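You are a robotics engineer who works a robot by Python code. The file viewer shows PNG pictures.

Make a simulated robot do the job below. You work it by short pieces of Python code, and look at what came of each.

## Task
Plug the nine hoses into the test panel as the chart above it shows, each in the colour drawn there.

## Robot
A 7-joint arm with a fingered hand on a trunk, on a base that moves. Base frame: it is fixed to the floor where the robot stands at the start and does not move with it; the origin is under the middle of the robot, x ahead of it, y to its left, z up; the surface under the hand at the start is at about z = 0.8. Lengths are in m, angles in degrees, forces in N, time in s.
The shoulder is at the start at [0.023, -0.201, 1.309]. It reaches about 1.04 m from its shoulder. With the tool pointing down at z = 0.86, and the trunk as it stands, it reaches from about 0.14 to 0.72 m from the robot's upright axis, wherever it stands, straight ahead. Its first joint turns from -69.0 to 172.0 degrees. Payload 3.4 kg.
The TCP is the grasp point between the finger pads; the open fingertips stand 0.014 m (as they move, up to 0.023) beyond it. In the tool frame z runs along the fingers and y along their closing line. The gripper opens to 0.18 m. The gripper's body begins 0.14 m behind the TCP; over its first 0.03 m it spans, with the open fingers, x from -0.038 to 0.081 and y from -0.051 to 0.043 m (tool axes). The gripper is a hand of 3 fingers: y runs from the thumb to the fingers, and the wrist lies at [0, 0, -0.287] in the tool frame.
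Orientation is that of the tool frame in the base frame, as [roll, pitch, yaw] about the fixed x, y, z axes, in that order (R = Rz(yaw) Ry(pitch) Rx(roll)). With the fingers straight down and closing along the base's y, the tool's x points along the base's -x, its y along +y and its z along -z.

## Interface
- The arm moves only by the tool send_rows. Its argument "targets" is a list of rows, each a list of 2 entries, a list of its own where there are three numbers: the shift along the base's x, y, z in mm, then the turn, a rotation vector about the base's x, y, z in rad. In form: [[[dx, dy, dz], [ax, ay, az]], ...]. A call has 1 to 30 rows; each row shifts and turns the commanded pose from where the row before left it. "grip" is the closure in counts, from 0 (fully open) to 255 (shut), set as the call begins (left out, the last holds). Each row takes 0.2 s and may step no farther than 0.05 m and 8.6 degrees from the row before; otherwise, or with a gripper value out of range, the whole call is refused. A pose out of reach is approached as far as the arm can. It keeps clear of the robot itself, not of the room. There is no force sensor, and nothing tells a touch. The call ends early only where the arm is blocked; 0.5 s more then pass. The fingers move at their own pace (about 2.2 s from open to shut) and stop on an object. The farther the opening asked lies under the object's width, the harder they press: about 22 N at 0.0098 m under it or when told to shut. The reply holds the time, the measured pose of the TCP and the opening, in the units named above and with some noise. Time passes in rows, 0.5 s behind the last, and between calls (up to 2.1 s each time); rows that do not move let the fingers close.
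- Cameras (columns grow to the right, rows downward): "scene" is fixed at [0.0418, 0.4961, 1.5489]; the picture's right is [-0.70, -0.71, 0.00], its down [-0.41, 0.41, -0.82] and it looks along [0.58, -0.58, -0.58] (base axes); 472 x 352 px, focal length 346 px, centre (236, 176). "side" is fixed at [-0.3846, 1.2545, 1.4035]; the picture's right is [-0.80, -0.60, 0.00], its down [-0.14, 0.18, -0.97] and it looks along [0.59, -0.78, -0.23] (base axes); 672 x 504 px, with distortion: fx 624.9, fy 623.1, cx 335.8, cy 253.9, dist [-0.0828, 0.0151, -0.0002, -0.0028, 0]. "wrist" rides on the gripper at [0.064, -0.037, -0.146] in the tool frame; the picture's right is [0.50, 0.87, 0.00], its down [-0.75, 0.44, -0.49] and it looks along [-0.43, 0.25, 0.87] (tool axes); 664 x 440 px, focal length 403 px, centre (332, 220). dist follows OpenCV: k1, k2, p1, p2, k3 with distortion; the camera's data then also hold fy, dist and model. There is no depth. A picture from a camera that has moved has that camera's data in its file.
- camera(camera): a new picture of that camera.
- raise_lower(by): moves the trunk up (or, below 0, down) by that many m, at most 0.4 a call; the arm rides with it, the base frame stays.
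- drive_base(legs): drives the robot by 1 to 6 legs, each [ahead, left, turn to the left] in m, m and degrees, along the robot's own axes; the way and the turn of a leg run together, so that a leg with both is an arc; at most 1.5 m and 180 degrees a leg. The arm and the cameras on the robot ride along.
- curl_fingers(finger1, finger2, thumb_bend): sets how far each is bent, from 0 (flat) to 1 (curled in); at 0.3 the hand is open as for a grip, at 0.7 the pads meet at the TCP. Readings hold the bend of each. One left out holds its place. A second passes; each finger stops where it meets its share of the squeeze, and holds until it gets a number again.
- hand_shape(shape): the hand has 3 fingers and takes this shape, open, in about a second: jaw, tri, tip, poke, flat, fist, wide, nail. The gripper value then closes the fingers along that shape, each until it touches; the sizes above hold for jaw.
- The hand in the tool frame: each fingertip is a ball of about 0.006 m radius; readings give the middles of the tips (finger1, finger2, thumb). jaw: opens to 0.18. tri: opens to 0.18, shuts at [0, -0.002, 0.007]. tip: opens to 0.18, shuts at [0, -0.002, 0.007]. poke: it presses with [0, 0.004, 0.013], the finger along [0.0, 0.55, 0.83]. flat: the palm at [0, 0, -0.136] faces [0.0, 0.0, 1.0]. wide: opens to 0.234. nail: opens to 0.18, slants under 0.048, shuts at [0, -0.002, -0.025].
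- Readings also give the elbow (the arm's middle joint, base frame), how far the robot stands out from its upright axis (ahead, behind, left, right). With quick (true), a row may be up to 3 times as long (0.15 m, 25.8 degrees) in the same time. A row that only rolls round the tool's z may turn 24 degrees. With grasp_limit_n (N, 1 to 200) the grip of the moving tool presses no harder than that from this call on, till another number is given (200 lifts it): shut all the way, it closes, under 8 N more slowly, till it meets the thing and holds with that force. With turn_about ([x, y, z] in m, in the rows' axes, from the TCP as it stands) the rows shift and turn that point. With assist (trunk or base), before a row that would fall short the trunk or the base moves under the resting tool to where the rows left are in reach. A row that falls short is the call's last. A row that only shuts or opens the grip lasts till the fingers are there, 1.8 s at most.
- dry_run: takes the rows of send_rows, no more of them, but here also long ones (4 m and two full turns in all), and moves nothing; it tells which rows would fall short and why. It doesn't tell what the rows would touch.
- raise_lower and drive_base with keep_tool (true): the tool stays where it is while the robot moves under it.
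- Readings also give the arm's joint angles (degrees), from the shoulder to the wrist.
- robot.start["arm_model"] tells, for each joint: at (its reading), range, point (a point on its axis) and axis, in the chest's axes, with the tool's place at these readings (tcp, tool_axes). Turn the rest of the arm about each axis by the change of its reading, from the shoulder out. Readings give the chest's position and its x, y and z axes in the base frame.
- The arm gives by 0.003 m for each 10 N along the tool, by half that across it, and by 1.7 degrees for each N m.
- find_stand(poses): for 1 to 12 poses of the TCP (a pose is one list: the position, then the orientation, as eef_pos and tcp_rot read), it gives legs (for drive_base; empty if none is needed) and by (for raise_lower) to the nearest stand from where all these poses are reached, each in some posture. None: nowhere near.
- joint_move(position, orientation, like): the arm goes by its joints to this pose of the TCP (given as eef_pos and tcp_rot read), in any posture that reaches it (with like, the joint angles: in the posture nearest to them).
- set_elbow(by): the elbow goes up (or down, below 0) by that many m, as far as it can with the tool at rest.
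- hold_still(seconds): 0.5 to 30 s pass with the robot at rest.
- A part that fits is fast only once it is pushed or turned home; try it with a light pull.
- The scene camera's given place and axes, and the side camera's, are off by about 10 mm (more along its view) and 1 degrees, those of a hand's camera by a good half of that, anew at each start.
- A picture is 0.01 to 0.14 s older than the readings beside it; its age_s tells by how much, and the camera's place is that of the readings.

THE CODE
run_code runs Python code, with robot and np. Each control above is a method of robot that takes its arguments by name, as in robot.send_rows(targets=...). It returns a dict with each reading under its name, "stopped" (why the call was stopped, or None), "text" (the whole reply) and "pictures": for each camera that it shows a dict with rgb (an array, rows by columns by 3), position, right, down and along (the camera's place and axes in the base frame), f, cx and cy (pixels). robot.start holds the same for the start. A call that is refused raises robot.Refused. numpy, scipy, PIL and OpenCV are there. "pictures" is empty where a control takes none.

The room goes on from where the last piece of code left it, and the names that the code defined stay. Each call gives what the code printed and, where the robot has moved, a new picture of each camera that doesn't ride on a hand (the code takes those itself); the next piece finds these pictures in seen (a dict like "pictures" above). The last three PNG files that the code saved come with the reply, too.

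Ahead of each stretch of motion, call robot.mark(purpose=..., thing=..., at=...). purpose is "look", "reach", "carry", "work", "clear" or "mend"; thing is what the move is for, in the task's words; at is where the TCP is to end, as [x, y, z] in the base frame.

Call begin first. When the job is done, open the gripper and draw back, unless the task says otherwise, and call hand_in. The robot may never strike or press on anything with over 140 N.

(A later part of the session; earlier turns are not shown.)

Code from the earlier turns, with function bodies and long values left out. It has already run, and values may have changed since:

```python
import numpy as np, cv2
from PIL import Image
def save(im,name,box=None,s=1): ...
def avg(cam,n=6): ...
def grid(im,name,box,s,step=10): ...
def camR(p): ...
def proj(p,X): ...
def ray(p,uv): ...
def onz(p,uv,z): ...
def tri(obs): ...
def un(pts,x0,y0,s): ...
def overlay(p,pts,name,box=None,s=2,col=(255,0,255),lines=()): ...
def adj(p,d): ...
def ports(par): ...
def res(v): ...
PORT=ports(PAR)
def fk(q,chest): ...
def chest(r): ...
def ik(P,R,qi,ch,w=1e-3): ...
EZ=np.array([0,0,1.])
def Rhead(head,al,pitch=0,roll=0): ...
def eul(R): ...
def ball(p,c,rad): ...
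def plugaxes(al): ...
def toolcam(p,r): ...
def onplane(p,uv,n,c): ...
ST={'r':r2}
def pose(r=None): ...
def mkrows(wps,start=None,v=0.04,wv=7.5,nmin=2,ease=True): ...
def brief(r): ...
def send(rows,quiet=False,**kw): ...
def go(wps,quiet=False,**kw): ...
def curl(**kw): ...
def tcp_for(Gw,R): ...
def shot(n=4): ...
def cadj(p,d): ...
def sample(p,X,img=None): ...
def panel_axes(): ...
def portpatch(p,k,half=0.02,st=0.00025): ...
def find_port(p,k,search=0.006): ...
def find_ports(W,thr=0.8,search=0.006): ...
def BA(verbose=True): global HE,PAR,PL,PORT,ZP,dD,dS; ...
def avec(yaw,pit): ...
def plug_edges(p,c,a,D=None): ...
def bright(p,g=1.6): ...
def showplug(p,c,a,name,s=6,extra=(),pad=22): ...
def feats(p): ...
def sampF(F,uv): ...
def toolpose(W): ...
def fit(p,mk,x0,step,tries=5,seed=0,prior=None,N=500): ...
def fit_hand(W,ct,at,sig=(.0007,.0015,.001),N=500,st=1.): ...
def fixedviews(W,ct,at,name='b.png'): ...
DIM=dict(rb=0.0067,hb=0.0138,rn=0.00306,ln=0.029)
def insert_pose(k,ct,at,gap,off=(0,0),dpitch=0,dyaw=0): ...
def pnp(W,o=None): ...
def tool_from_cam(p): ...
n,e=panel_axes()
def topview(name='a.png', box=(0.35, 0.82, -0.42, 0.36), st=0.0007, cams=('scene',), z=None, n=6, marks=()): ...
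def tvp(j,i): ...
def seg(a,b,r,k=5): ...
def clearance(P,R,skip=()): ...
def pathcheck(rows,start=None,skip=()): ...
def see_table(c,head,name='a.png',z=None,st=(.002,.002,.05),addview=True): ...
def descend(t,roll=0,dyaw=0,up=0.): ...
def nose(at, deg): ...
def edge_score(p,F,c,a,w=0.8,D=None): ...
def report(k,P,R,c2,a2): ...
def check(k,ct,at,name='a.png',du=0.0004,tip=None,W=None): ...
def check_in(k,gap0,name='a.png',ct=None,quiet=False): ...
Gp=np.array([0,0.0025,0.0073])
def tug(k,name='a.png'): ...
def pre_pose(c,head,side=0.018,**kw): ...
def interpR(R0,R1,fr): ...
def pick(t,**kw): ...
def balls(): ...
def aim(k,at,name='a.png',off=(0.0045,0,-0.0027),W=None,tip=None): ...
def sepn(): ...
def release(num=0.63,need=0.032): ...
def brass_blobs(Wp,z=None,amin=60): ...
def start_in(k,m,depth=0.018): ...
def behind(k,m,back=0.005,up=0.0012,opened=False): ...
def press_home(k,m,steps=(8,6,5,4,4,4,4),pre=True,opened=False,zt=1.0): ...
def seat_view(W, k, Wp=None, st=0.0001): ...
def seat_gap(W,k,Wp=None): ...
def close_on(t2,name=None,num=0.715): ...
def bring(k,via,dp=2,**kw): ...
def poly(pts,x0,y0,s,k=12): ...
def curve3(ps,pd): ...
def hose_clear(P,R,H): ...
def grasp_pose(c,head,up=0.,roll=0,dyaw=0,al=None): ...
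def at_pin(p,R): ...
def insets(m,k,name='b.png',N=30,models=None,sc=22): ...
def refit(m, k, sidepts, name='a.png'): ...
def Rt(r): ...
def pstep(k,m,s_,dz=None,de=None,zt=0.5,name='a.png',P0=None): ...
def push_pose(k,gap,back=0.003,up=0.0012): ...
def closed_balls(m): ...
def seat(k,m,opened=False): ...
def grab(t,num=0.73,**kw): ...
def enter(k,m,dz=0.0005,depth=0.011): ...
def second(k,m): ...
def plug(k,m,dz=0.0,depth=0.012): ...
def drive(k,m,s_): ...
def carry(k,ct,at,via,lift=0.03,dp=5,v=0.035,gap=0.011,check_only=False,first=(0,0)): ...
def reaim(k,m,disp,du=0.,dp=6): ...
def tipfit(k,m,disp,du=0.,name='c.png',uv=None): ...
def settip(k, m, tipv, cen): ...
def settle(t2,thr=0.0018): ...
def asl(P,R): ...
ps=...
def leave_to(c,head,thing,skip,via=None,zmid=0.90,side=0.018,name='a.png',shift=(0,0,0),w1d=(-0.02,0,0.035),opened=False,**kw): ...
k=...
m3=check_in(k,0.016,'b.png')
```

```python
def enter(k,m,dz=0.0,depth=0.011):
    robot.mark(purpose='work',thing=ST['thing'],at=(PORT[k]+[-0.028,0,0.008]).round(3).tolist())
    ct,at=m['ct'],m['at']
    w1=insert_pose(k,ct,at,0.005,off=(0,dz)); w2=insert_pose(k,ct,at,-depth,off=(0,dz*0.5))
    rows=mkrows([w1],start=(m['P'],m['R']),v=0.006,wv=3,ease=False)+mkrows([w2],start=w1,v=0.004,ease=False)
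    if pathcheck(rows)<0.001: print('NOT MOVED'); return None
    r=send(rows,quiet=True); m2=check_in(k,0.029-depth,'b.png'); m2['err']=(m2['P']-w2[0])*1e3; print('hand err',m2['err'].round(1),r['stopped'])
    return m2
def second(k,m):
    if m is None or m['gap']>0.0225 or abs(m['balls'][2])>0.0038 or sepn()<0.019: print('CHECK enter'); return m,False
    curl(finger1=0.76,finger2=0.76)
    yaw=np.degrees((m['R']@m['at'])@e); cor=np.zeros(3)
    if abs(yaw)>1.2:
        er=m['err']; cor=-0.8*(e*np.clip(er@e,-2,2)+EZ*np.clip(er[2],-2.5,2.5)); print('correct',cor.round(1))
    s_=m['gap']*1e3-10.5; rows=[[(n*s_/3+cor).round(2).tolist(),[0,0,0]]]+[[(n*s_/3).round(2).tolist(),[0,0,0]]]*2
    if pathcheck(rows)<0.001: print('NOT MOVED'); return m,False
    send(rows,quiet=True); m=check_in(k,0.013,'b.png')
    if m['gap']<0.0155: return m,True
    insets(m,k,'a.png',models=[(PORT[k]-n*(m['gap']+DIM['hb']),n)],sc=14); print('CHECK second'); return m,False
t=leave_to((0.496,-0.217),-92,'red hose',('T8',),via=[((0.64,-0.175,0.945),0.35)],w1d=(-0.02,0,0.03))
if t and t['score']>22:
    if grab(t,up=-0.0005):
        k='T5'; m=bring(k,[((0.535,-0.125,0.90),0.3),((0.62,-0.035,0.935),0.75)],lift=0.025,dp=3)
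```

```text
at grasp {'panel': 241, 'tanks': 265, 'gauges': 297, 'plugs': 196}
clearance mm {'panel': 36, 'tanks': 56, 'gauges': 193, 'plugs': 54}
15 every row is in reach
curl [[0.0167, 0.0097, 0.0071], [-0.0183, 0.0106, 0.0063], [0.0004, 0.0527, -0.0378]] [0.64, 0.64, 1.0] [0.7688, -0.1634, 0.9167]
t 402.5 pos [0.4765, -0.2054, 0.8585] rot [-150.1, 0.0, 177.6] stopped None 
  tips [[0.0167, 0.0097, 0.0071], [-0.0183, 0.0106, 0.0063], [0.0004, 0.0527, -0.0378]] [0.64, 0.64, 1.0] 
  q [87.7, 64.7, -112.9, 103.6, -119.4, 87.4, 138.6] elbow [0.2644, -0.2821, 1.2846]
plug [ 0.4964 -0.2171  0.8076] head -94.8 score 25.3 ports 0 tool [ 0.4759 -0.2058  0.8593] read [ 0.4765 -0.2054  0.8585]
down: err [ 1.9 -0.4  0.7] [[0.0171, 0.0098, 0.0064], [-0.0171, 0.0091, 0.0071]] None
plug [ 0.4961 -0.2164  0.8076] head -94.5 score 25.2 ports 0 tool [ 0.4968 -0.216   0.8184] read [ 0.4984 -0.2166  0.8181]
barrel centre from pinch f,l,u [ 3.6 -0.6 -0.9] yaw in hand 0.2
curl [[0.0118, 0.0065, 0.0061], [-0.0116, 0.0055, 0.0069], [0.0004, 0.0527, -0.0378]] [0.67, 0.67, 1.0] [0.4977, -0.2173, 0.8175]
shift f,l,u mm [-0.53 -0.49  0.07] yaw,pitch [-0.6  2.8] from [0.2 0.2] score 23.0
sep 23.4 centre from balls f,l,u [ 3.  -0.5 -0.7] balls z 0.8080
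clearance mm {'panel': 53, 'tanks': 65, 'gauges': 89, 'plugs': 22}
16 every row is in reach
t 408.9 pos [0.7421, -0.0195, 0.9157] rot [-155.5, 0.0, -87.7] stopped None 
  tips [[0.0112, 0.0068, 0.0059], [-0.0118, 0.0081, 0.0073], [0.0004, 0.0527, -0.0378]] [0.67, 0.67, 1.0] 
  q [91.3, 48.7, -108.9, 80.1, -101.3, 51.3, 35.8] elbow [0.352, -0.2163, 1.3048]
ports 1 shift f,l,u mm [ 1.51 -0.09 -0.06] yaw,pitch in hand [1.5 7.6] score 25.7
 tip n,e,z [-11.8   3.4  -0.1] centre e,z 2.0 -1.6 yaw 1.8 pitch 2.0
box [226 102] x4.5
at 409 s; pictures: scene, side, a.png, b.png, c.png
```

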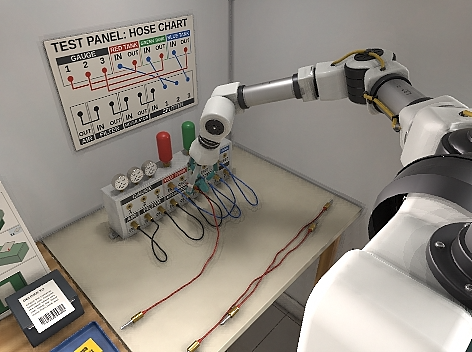

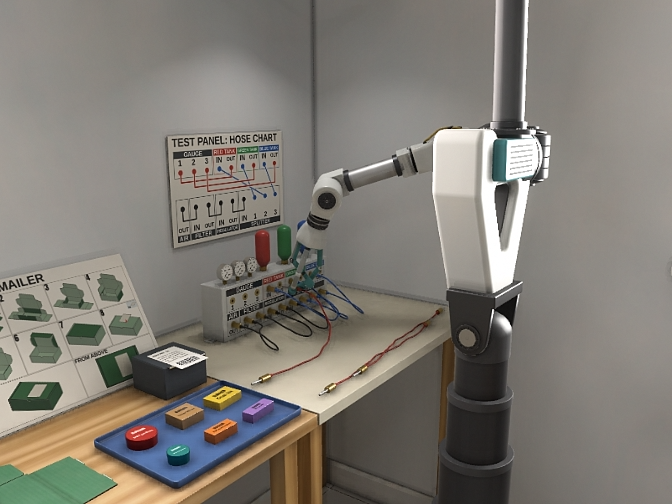

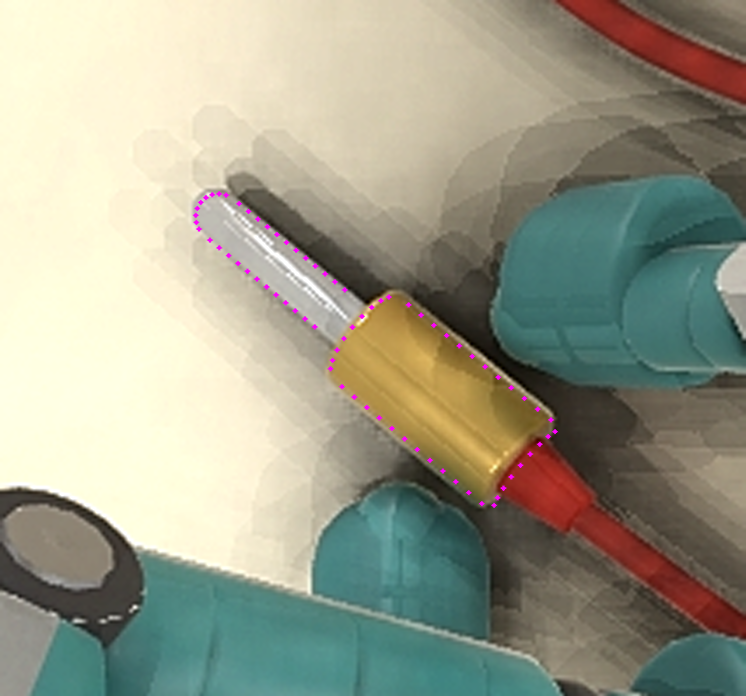

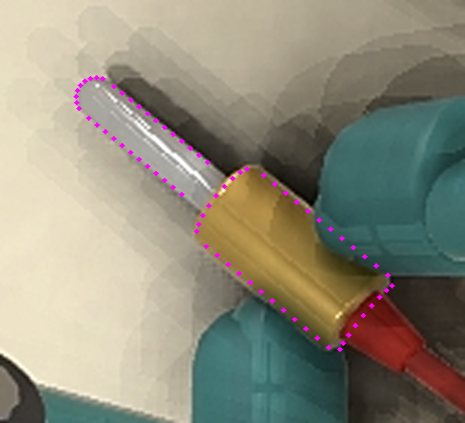

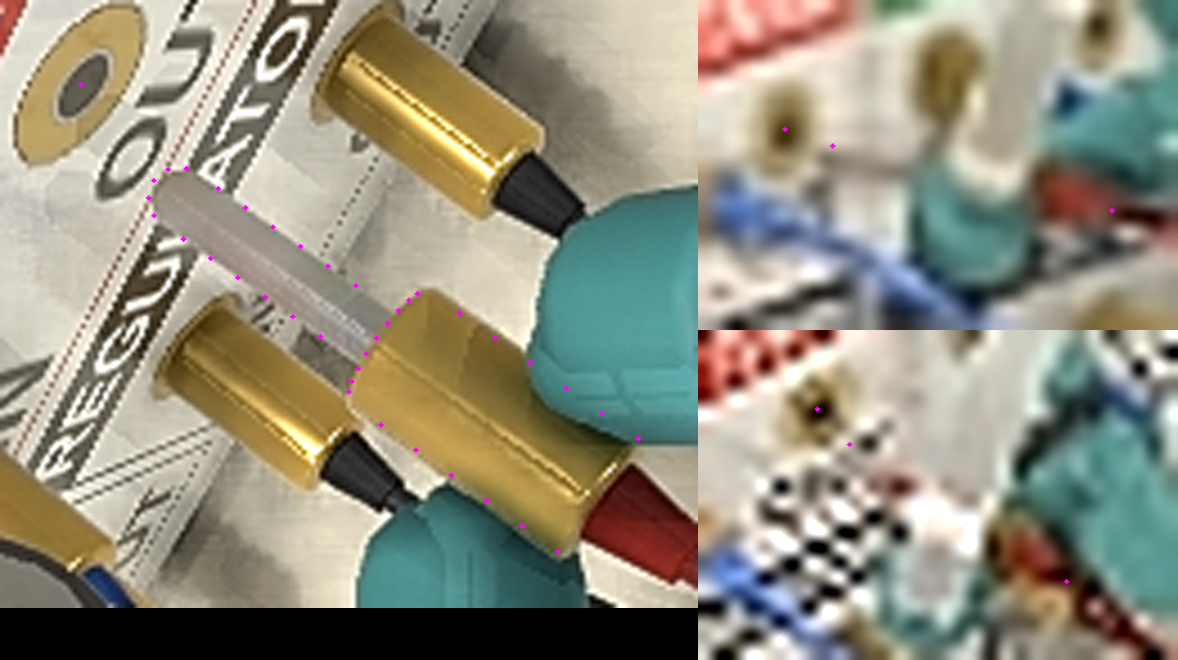

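```python
m4,ok=plug(k,m,dz=0.0008,depth=0.011); print(ST['r']['elbow'])
topview('c.png',box=(0.34,0.82,-0.42,0.44),st=0.0008,n=12,cams=('scene','side'))
```

```text
clearance mm {'panel': 30, 'tanks': 41, 'gauges': 76, 'plugs': 11}
gap 19.5 yaw 0.7 pitch -0.1 sc 18 np 1 | balls from centre n,e,z [-3.6 -0.7  2.4] | tips [[11.6, 7.5, 6.0], [-11.2, 8.8, 6.9]]
hand err [ 0.1 -1.4  0.8] None
curl [[0.0102, 0.0051, 0.005], [-0.011, 0.005, 0.0061], [0.0004, 0.0527, -0.0378]] [0.68, 0.67, 1.0] [0.7635, -0.0212, 0.9171]
clearance mm {'panel': 23, 'tanks': 34, 'gauges': 74, 'plugs': 8}
gap 10.3 yaw -1.3 pitch 0.7 sc 15 np 0 | balls from centre n,e,z [-2.9 -0.6  3.3] | tips [[11.1, 5.4, 4.6], [-11.6, 5.8, 5.8]]
curl [[0.0198, 0.0108, 0.007], [-0.019, 0.0114, 0.0073], [0.0004, 0.0527, -0.0378]] [0.63, 0.63, 1.0] [0.7747, -0.0201, 0.9181]
gap 10.5 yaw 0.2 pitch -0.0 sc 16 np 0 | balls from centre n,e,z [-3.5 -0.4 -0.8] | tips [[19.8, 10.8, 7.0], [-19.0, 11.4, 7.3]]
behind err [-1.3 -0.4  1.4]
curl [[0.0089, 0.0043, 0.0079], [-0.0084, 0.0045, 0.0078], [0.0004, 0.0527, -0.0378]] [0.69, 0.69, 1.0] [0.751, -0.0203, 0.9172]
gap 11.3 yaw 1.2 pitch -0.9 sc 16 np 1 | balls from centre n,e,z [-20.4  -0.1   1. ] | tips [[8.9, 4.3, 7.9], [-8.4, 4.5, 7.8]]
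gap 11.3 yaw 0.5 pitch 0.6 sc 16 np 1 | balls from centre n,e,z [-16.8   0.3  -0.5] | tips [[8.8, 6.0, 7.9], [-7.9, 6.6, 7.7]]
   cmd 6.6 lag n,e,z [ 1.3 -0.5  0.9] each ball [[-16.5, -8.0, -0.5], [-17.1, 8.7, -0.6]] 
curl [[0.0079, 0.0032, 0.0065], [-0.0076, 0.0031, 0.0058], [0.0004, 0.0527, -0.0378]] [0.69, 0.69, 1.0] [0.7539, -0.021, 0.9161]
gap 5.7 yaw 2.1 pitch 0.1 sc 13 np 0 | balls from centre n,e,z [-16.8  -0.2   1.6] | tips [[8.3, 4.9, 7.5], [-8.5, 4.9, 7.3]]
   cmd 12.6 lag n,e,z [2.7 0.9 1. ] each ball [[-16.8, -8.6, 1.5], [-16.9, 8.2, 1.7]] 
gap -1.7 yaw 1.6 pitch -0.3 sc 12 np 0 | balls from centre n,e,z [-18.9  -0.1   0.2] | tips [[8.3, 4.9, 7.3], [-7.7, 4.7, 6.3]]
   cmd 19.6 lag n,e,z [ 4.1 -0.   2.2] each ball [[-18.7, -8.1, -0.3], [-19.0, 7.9, 0.7]] 
gap -0.3 yaw 0.5 pitch -0.1 sc 12 np 0 | balls from centre n,e,z [-15.9  -0.7   0.7] | tips [[8.3, 5.2, 7.5], [-7.6, 4.4, 7.2]]
   cmd 21.6 lag n,e,z [4.8 0.8 1.5] each ball [[-16.2, -8.6, 0.4], [-15.6, 7.3, 1.1]] 
gap -1.8 yaw 1.3 pitch -0.3 sc 12 np 0 | balls from centre n,e,z [-18.2   0.2   0.7] | tips [[7.5, 5.7, 6.9], [-7.8, 5.4, 6.1]]
   cmd 24.0 lag n,e,z [7.  0.3 1.8] each ball [[-18.2, -7.4, 0.2], [-18.3, 7.9, 1.1]] 
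gauge [-5.  -5.  -5.  -5.  -1.7]
gap -1.7 yaw 0.5 pitch -0.4 sc 12 np 0 | balls from centre n,e,z [-19.3  -0.1   1.5] | tips [[7.7, 0.2, 7.3], [-7.8, 0.4, 6.0]]
pulled back 13.1; gauge [-5.  -5.  -5.   1.1 -1.7]
HOME
[0.3505, -0.2164, 1.2982]
at 422 s; pictures: scene, side, b.png, a.png, c.png
```

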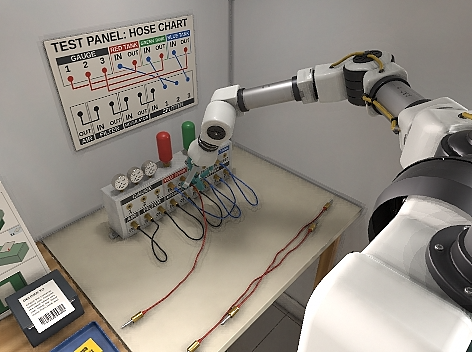

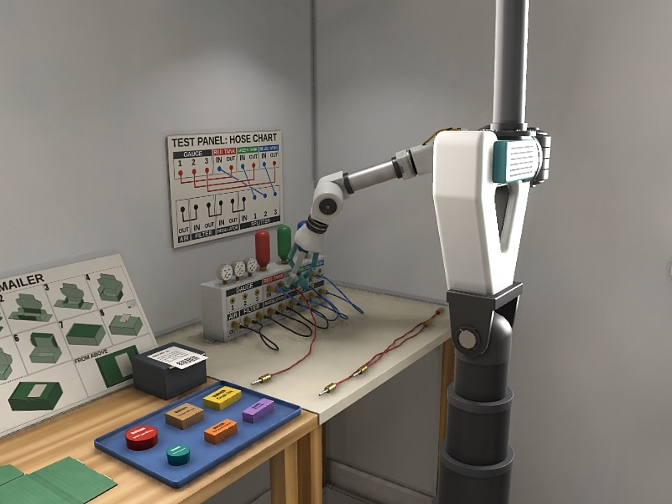

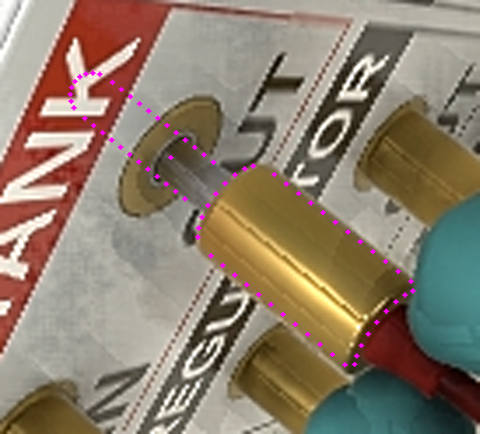

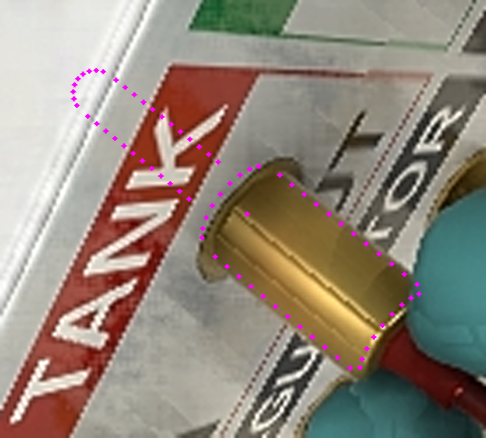

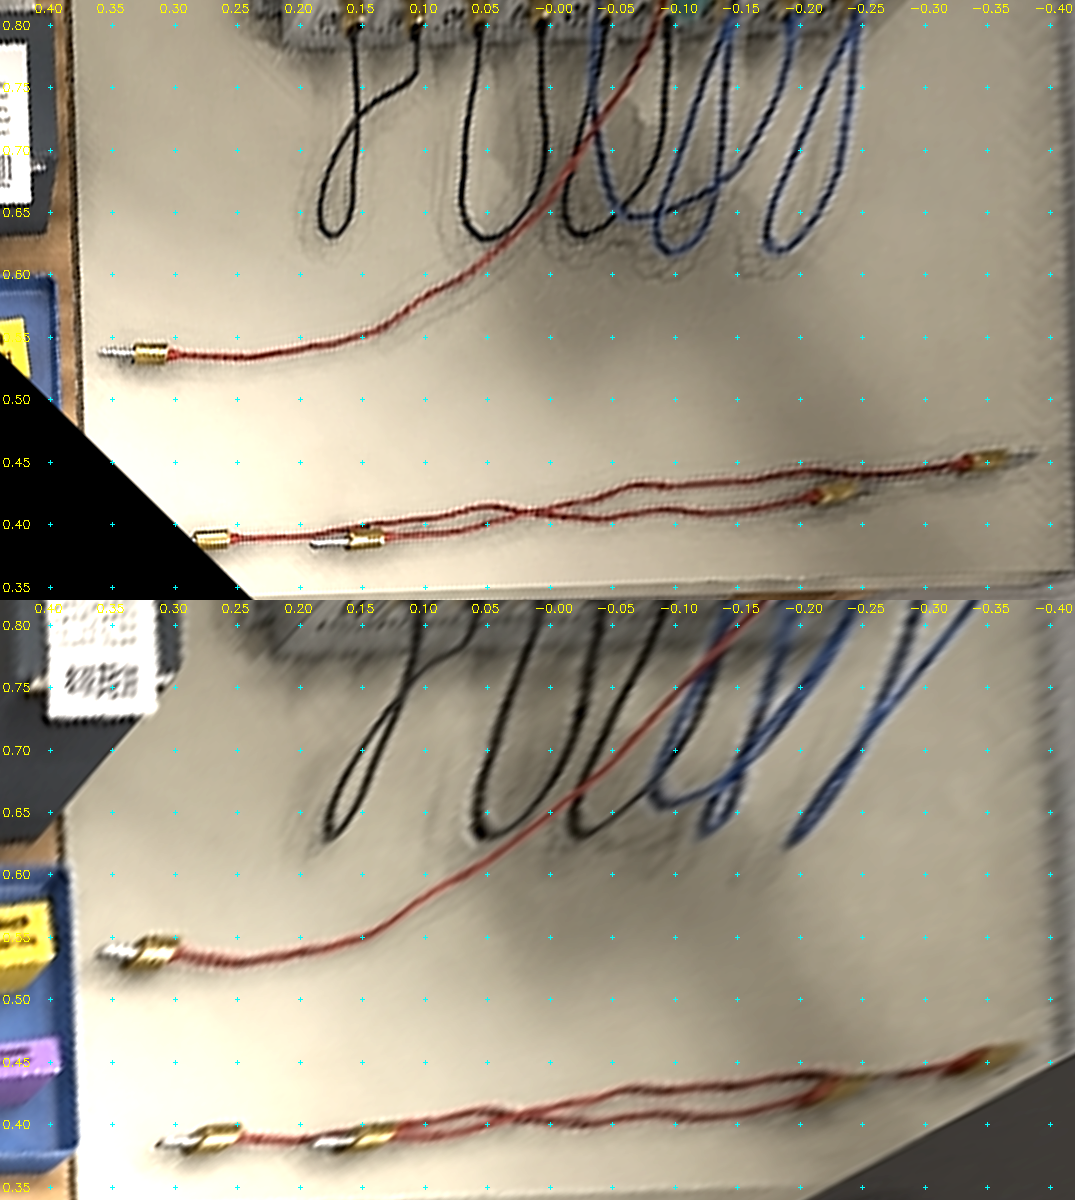

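```python
t=leave_to((0.537,0.320),88,'red hose',('T5',),via=[((0.645,0.10,0.94),0.4)],w1d=(-0.02,0,0.035))
if t and t['score']>22:
    if grab(t,up=-0.0005):
        k='T1'; m=bring(k,[((0.575,0.265,0.895),0.3),((0.645,0.19,0.928),0.8)],lift=0.025,first=(0,-0.004),dp=3)
```

```text
at grasp {'panel': 176, 'tanks': 282, 'gauges': 194, 'plugs': 169}
clearance mm {'panel': 35, 'tanks': 55, 'gauges': 85, 'plugs': 14}
14 every row is in reach
curl [[0.0174, 0.0093, 0.0065], [-0.0182, 0.0104, 0.0073], [0.0004, 0.0527, -0.0378]] [0.64, 0.64, 1.0] [0.7646, -0.0204, 0.9172]
t 426.2 pos [0.5543, 0.3069, 0.857] rot [-149.7, 0.0, -2.0] stopped None 
  tips [[0.0174, 0.0093, 0.0065], [-0.0182, 0.0104, 0.0073], [0.0004, 0.0527, -0.0378]] [0.64, 0.64, 1.0] 
  q [79.2, 33.9, -107.1, 89.7, -79.3, 41.4, -41.2] elbow [0.3993, -0.1368, 1.2307]
plug [0.5383 0.3182 0.8076] head 88.6 score 27.1 ports 0 tool [0.5531 0.307  0.8559] read [0.5543 0.3069 0.857 ]
down: err [1.1 0.3 2.2] [[0.0169, 0.0095, 0.0073], [-0.0182, 0.0104, 0.0073]] None
plug [0.539  0.3187 0.8076] head 88.9 score 25.0 ports 0 tool [0.5398 0.3185 0.8181] read [0.5394 0.3176 0.8196]
barrel centre from pinch f,l,u [ 3.3  0.7 -0.6] yaw in hand 0.3
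curl [[0.0131, 0.0045, 0.0065], [-0.0073, -0.0009, 0.0052], [0.0004, 0.0527, -0.0378]] [0.67, 0.7, 1.0] [0.5392, 0.3178, 0.8191]
shift f,l,u mm [-0.47 -0.68  0.06] yaw,pitch [-10.3   0.4] from [0.3 0.2] score 23.1
sep 21.1 centre from balls f,l,u [ 2.8 -0.7 -2.9] balls z 0.8123
clearance mm {'panel': 54, 'tanks': 118, 'gauges': 62, 'plugs': 55}
13 every row is in reach
t 431.8 pos [0.73, 0.174, 0.9142] rot [-153.5, -0.1, -77.7] stopped None 
  tips [[0.013, 0.0055, 0.0076], [-0.0073, -0.0009, 0.0052], [0.0004, 0.0527, -0.0378]] [0.67, 0.7, 1.0] 
  q [91.9, 31.7, -109.2, 83.4, -107.8, 52.4, 48.8] elbow [0.4158, -0.1265, 1.3042]
ports 1 shift f,l,u mm [ 0.16 -0.56 -0.1 ] yaw,pitch in hand [-11.    2.9] score 24.1
 tip n,e,z [-13.2   0.6  -4.2] centre e,z 1.0 -3.9 yaw -0.5 pitch -0.4
box [231  74] x4.5
at 432 s; pictures: scene, side, a.png, b.png, c.png
```

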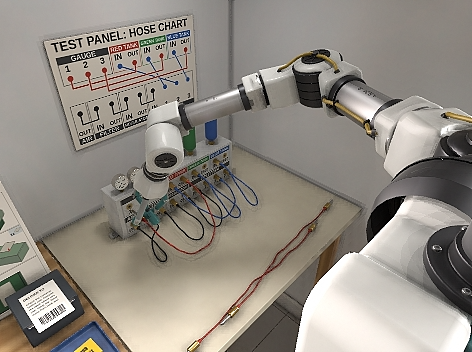

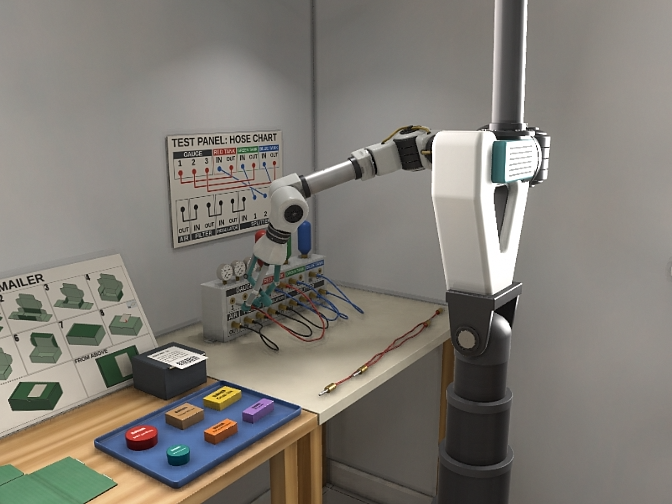

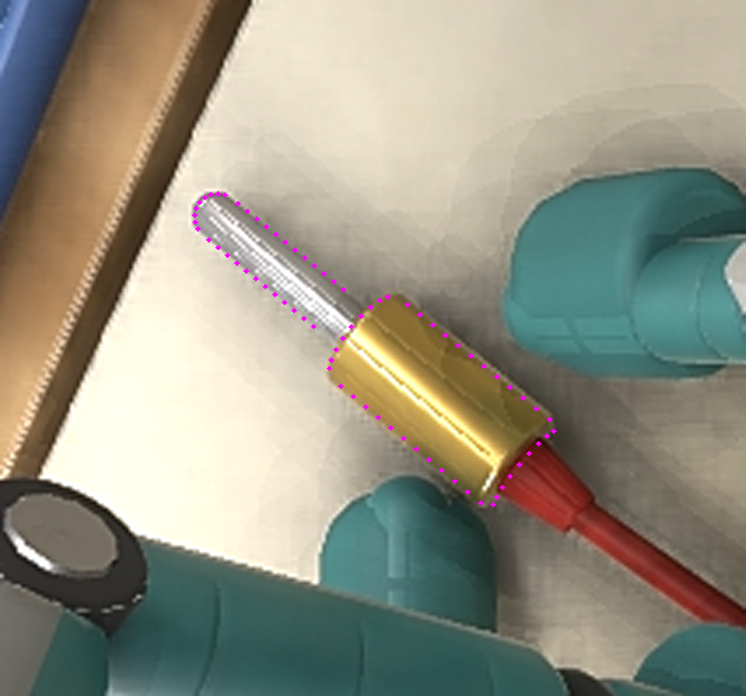

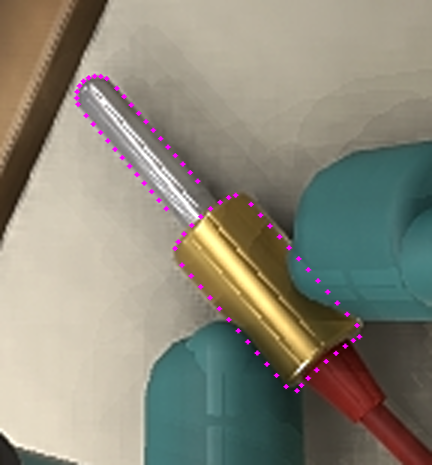

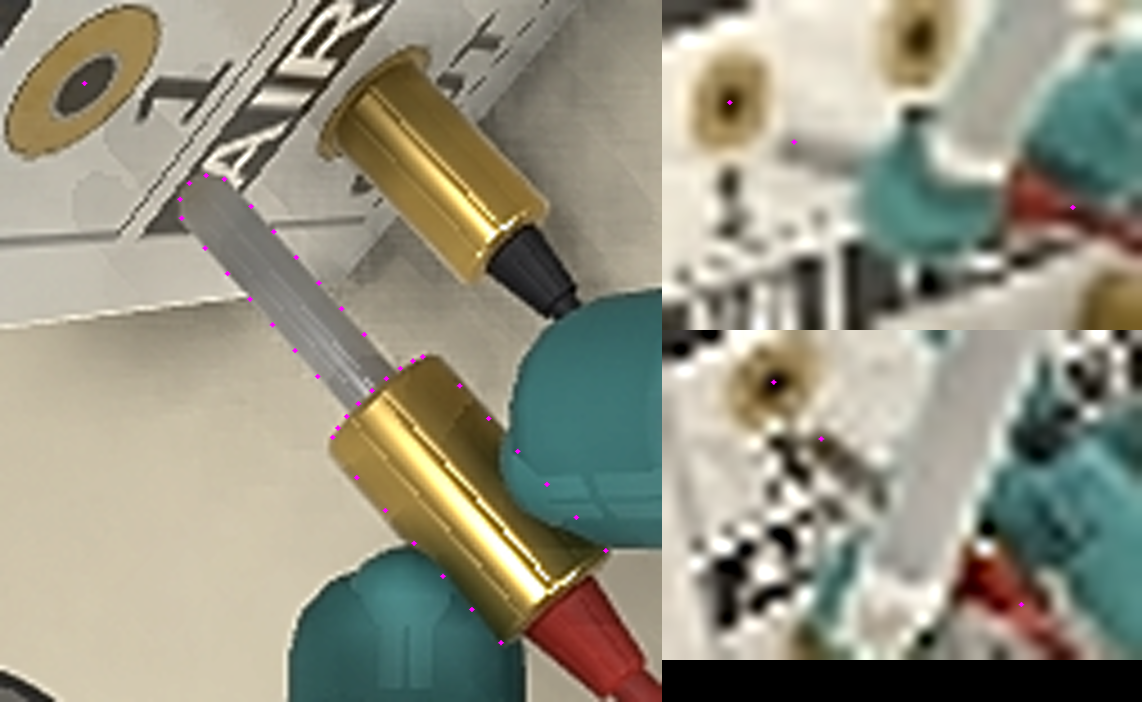

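```python
m4,ok=plug(k,m,dz=0.0004,depth=0.012); print(ST['r']['elbow'])
```

```text
clearance mm {'panel': 30, 'tanks': 100, 'gauges': 38, 'plugs': 54}
gap 19.5 yaw -0.6 pitch -0.1 sc 18 np 2 | balls from centre n,e,z [-4.   0.1  3.5] | tips [[11.9, 7.8, 7.0], [-8.0, 2.5, 5.1]]
hand err [-0.8  0.3  1.1] None
curl [[0.0119, 0.0059, 0.006], [-0.0076, -0.0001, 0.0037], [0.0004, 0.0527, -0.0378]] [0.67, 0.7, 1.0] [0.7537, 0.1739, 0.9179]
clearance mm {'panel': 22, 'tanks': 94, 'gauges': 31, 'plugs': 54}
gap 12.5 yaw -0.0 pitch 0.4 sc 14 np 2 | balls from centre n,e,z [-1.3 -0.1  5.3] | tips [[12.2, 7.7, 6.2], [-7.6, -0.3, 4.9]]
curl [[0.0204, 0.011, 0.0071], [-0.0199, 0.011, 0.0074], [0.0004, 0.0527, -0.0378]] [0.63, 0.63, 1.0] [0.7657, 0.1752, 0.9184]
gap 12.5 yaw -0.0 pitch -0.3 sc 18 np 1 | balls from centre n,e,z [-4.2  1.9 -0.1] | tips [[20.4, 11.0, 7.1], [-19.9, 11.0, 7.4]]
behind err [-0.5 -1.9  2. ]
curl [[0.0075, 0.0045, 0.0067], [-0.0066, 0.0041, 0.0069], [0.0004, 0.0527, -0.0378]] [0.69, 0.69, 1.0] [0.7445, 0.1703, 0.918]
gap 12.6 yaw 1.5 pitch 0.3 sc 17 np 2 | balls from centre n,e,z [-19.7  -0.1   2.9] | tips [[7.5, 4.5, 6.7], [-6.6, 4.1, 6.9]]
gap 12.9 yaw 0.9 pitch 0.1 sc 16 np 2 | balls from centre n,e,z [-16.7  -0.2   1.8] | tips [[8.8, 5.3, 6.9], [-9.4, 5.7, 6.9]]
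   cmd 5.9 lag n,e,z [ 2.2  0.8 -1.2] each ball [[-16.5, -9.3, 1.9], [-16.9, 8.9, 1.7]] 
curl [[0.0081, 0.0007, 0.0053], [-0.0071, 0.0033, 0.0069], [0.0004, 0.0527, -0.0378]] [0.7, 0.7, 1.0] [0.7471, 0.1704, 0.9167]
gap 10.4 yaw 0.4 pitch -0.0 sc 15 np 2 | balls from centre n,e,z [-15.9  -0.1   2. ] | tips [[8.1, 4.2, 6.0], [-7.6, 3.4, 6.8]]
   cmd 11.9 lag n,e,z [ 6.1 -0.1 -0.5] each ball [[-16.4, -8.0, 2.2], [-15.4, 7.7, 1.9]] 
gap -0.8 yaw 2.5 pitch -0.4 sc 12 np 1 | balls from centre n,e,z [-17.7   0.1   1.3] | tips [[7.8, 2.0, 5.9], [-6.1, 4.1, 6.6]]
   cmd 18.9 lag n,e,z [ 4.2 -0.7 -0.3] each ball [[-16.9, -6.8, 2.1], [-18.4, 7.1, 0.4]] 
gap 0.6 yaw 1.2 pitch -0.2 sc 11 np 1 | balls from centre n,e,z [-15.   -0.1   1.5] | tips [[7.8, 2.0, 5.9], [-6.1, 4.1, 6.6]]
   cmd 21.4 lag n,e,z [ 5.5 -0.9 -1. ] each ball [[-14.3, -7.0, 2.4], [-15.8, 6.9, 0.6]] 
gap -2.1 yaw 0.3 pitch -0.6 sc 11 np 1 | balls from centre n,e,z [-18.4  -0.4   1.8] | tips [[8.0, 4.3, 5.3], [-6.1, 4.1, 6.6]]
   cmd 24.0 lag n,e,z [ 7.7 -0.8 -2.3] each ball [[-18.8, -7.5, 2.3], [-18.1, 6.6, 1.2]] 
gauge [-5.  -5.   0.2 -1.9 -2.2]
gap -2.7 yaw -2.3 pitch -0.4 sc 11 np 1 | balls from centre n,e,z [-19.6   0.    1.8] | tips [[8.0, -1.1, 5.1], [-7.2, -0.2, 6.9]]
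pulled back 12.6; gauge [-5.  -5.   0.7 -2.1 -2.2]
HOME
[0.4259, -0.1034, 1.3071]
at 445 s; pictures: scene, side, b.png, a.png
```

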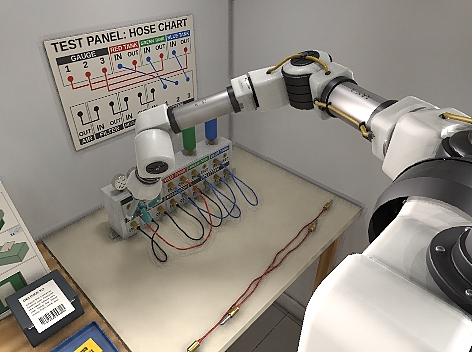

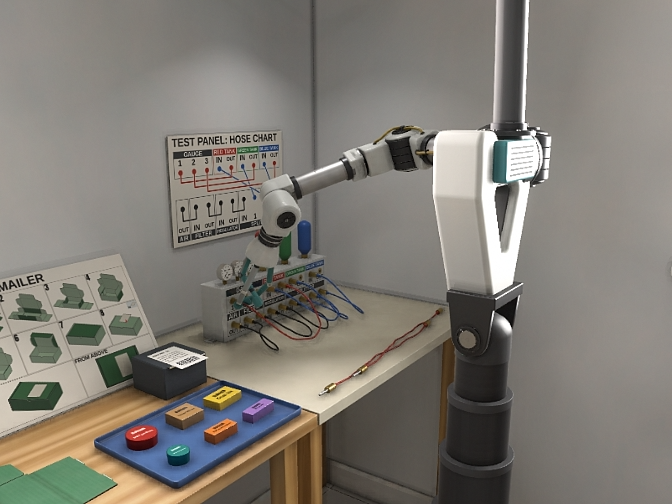

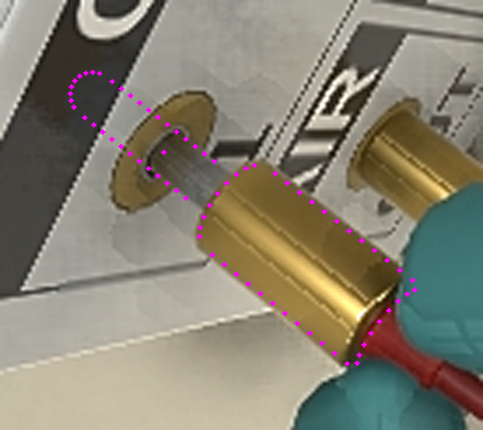

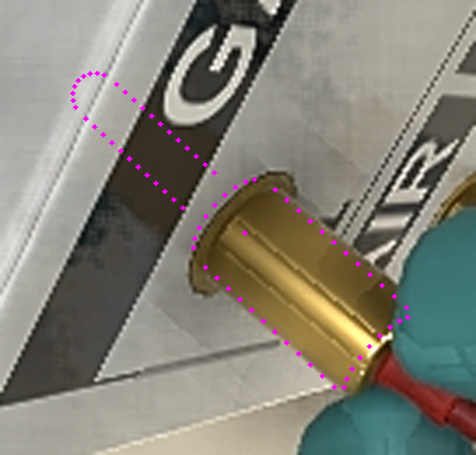

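```python
W=shot(12); Wp,o=pnp(W); print(list(o))
ks=['T1','B1','B2']
Image.fromarray(np.concatenate([seat_view(W,kk,Wp) for kk in ks],0)).resize((750,1080),Image.BICUBIC).save('b.png')
Image.fromarray(np.clip(W['rgb']*1.4,0,255).astype(np.uint8)).save('c.png')
topview('a.png',box=(0.35,0.50,-0.40,0.32),st=0.0005,n=30,cams=('scene','side'))
```

```text
['T2']
at 445 s; pictures: b.png, c.png, a.png
```

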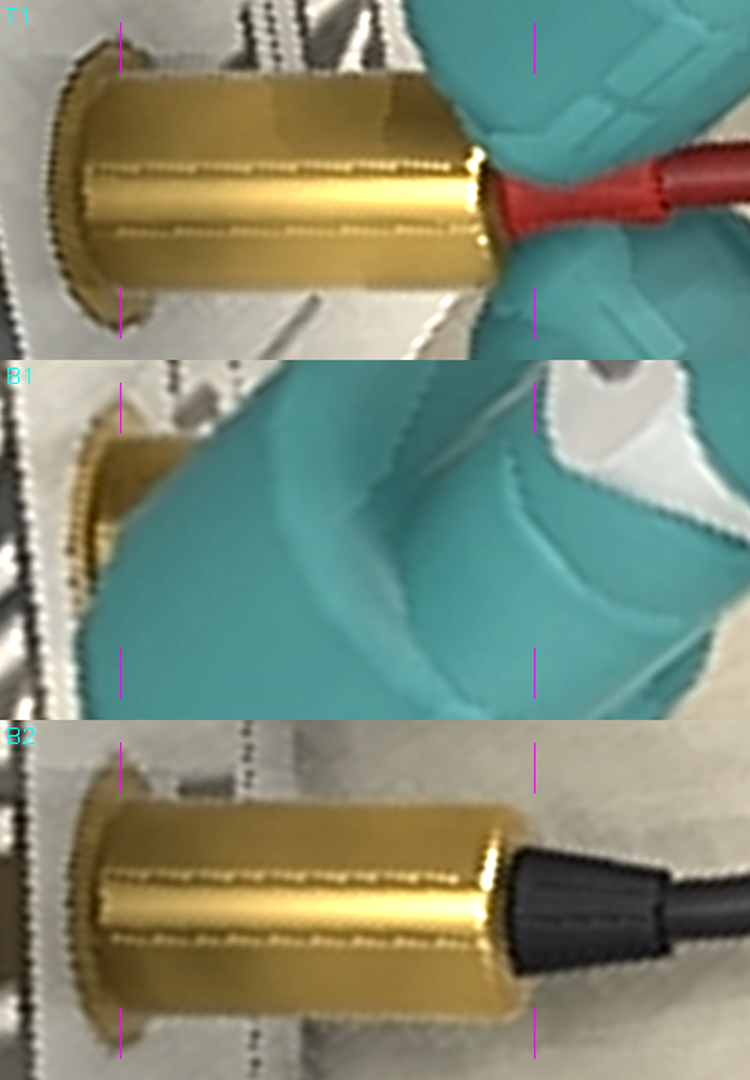

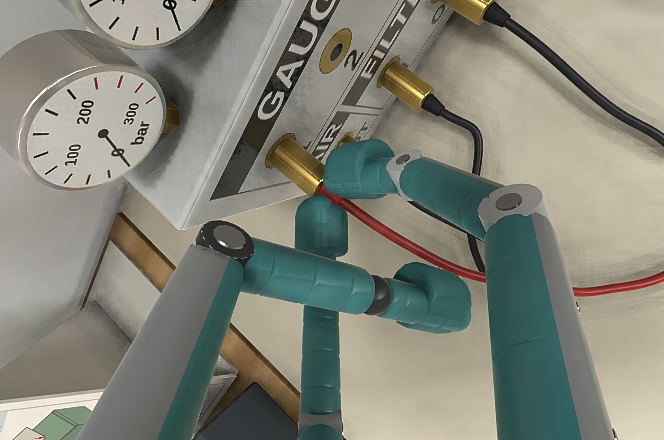

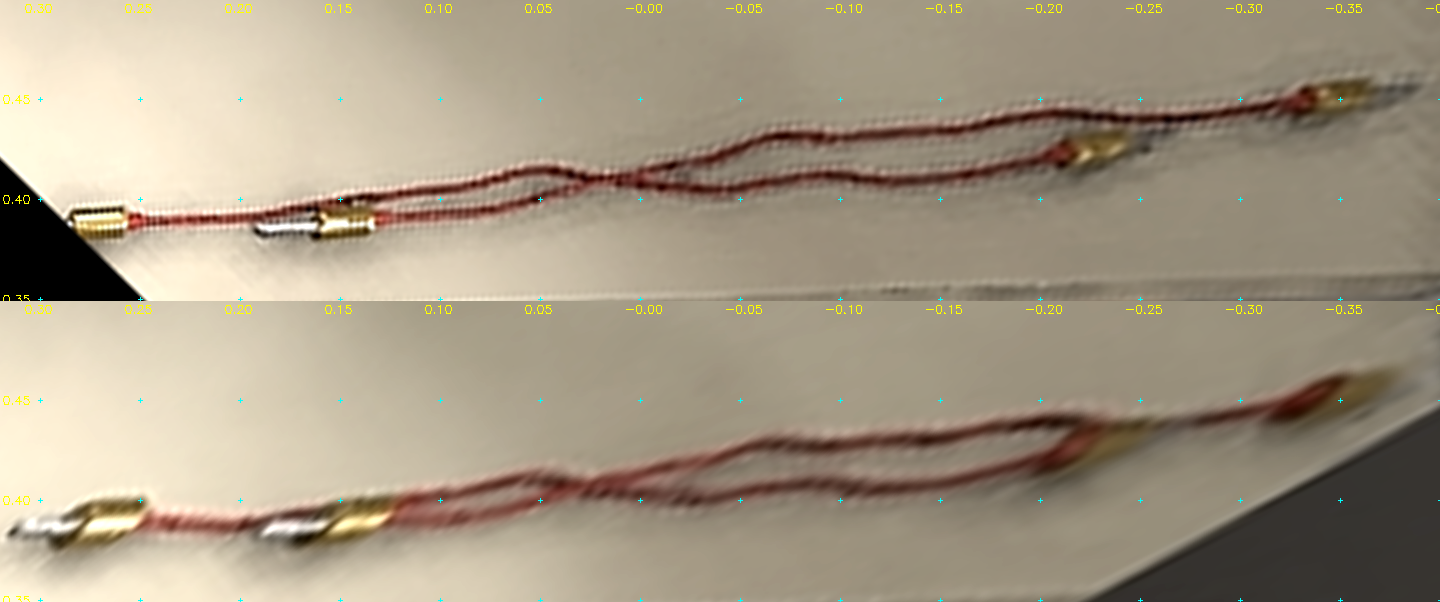

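```python
t=leave_to((0.389,0.147),93,'red hose',('T1',),via=[((0.58,0.16,0.935),0.45)],w1d=(-0.02,0,0.03))
if t: Image.fromarray(np.clip(t['W']['rgb']*1.2,0,255).astype(np.uint8)).save('c.png')
```

```text
at grasp {'panel': 313, 'tanks': 350, 'gauges': 326, 'plugs': 278}
clearance mm {'panel': 38, 'tanks': 124, 'gauges': 48, 'plugs': 58}
14 every row is in reach
curl [[0.0175, 0.0096, 0.0059], [-0.0179, 0.0084, 0.0069], [0.0004, 0.0527, -0.0378]] [0.64, 0.64, 1.0] [0.757, 0.1718, 0.9119]
t 449.5 pos [0.4083, 0.1359, 0.8598] rot [-150.1, 0.0, 2.8] stopped None 
  tips [[0.0175, 0.0096, 0.0059], [-0.0179, 0.0084, 0.0069], [0.0004, 0.0527, -0.0378]] [0.64, 0.64, 1.0] 
  q [88.1, 63.5, -123.8, 115.5, -80.5, 36.9, -54.7] elbow [0.2681, -0.2808, 1.2783]
plug [0.3908 0.1471 0.8076] head 95.9 score 27.0 ports 0 tool [0.4075 0.1377 0.8587] read [0.4083 0.1359 0.8598]
at 449 s; pictures: scene, side, a.png, c.png
```

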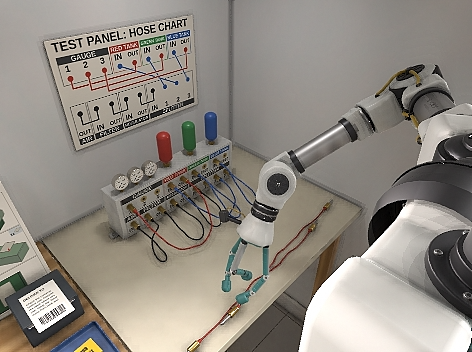

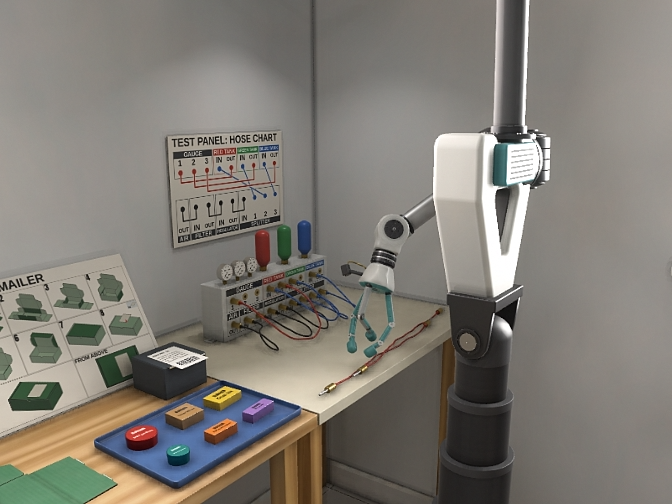

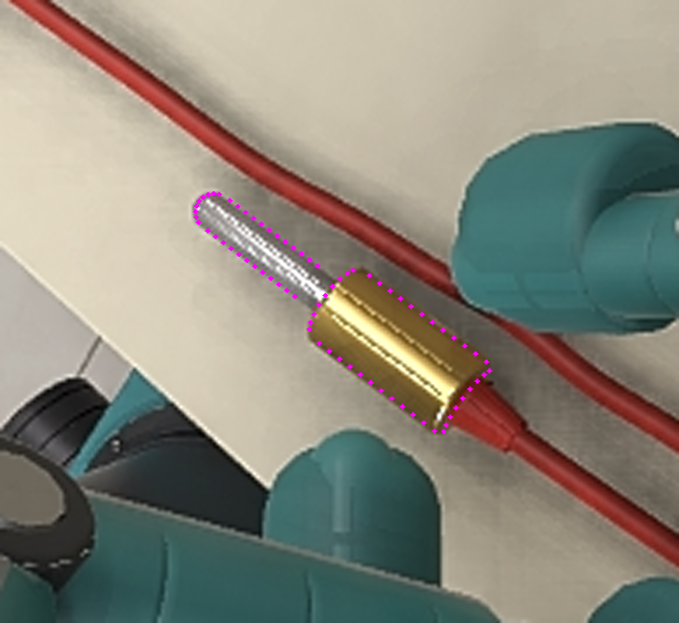

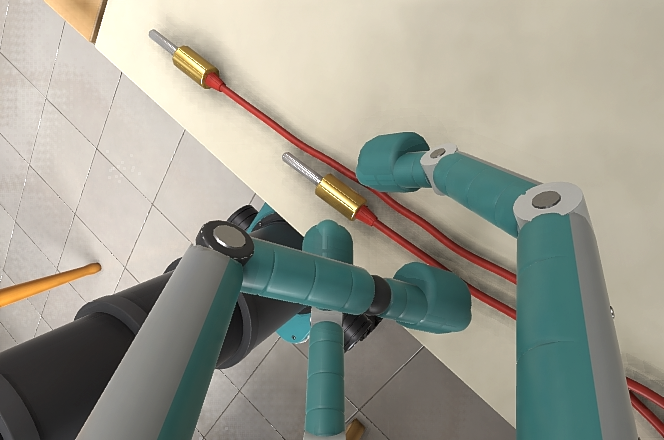

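```python
W=shot(12); Wp=pnp(W)[0]
Image.fromarray(np.clip(W['rgb'][340:440,590:664]*1.5,0,255).astype(np.uint8)).resize((740,1000),Image.BICUBIC).save('a.png')
topview('b.png',box=(0.365,0.43,0.08,0.32),st=0.0002,cams=(Wp,),z=0.803)
```

```text
at 449 s; pictures: a.png, b.png
```

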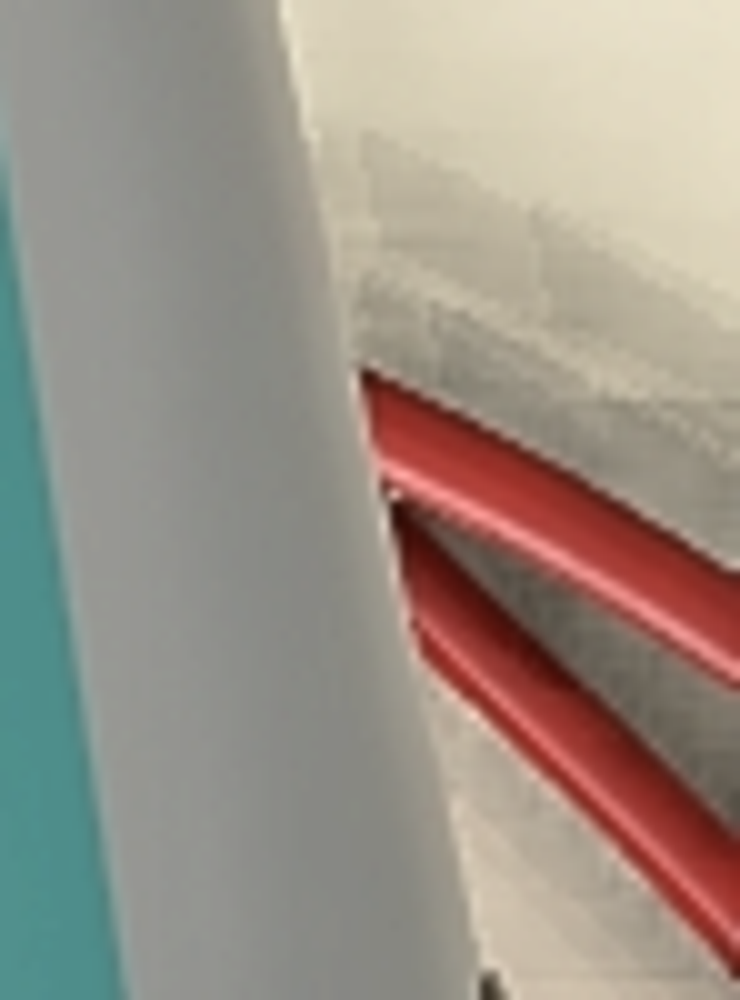

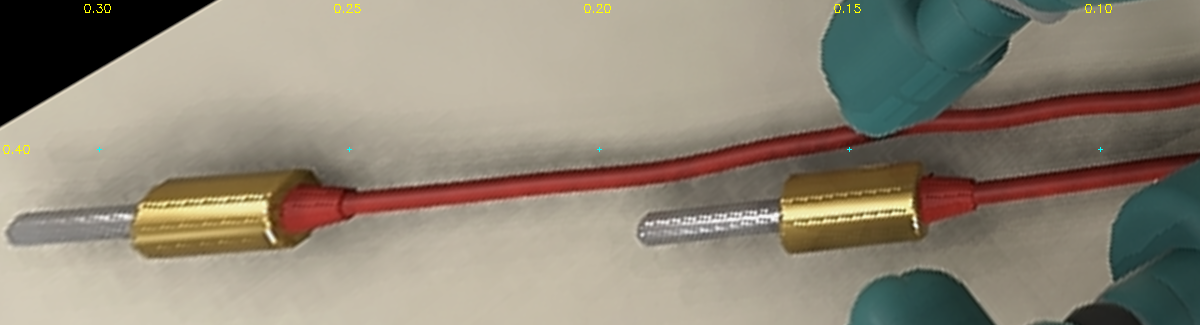

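```python
print(grab(t,up=0.0))
W=shot(10); Image.fromarray(np.clip(W['rgb']*1.3,0,255).astype(np.uint8)).resize((1328,880),Image.BICUBIC).save('c.png')
```

```text
down: err [-1.3 -1.5  1.3] [[0.017, 0.0088, 0.0062], [-0.0179, 0.0084, 0.0069]] None
plug [0.3916 0.1482 0.8076] head 95.9 score 26.3 ports 0 tool [0.3908 0.1458 0.8179] read [0.3896 0.1447 0.8192]
barrel centre from pinch f,l,u [ 5.4 -1.1 -0.4] yaw in hand 0.2
curl [[0.008, -0.0003, 0.0053], [-0.0133, 0.0047, 0.0063], [0.0004, 0.0527, -0.0378]] [0.7, 0.67, 1.0] [0.3892, 0.1438, 0.8147]
shift f,l,u mm [-0.16 -0.82  0.12] yaw,pitch [8.6 0.4] from [0.2 0.1] score 23.2
sep 21.9 centre from balls f,l,u [ 5.2 -0.8 -1.2] balls z 0.8086
True
at 453 s; pictures: scene, side, a.png, b.png, c.png
```

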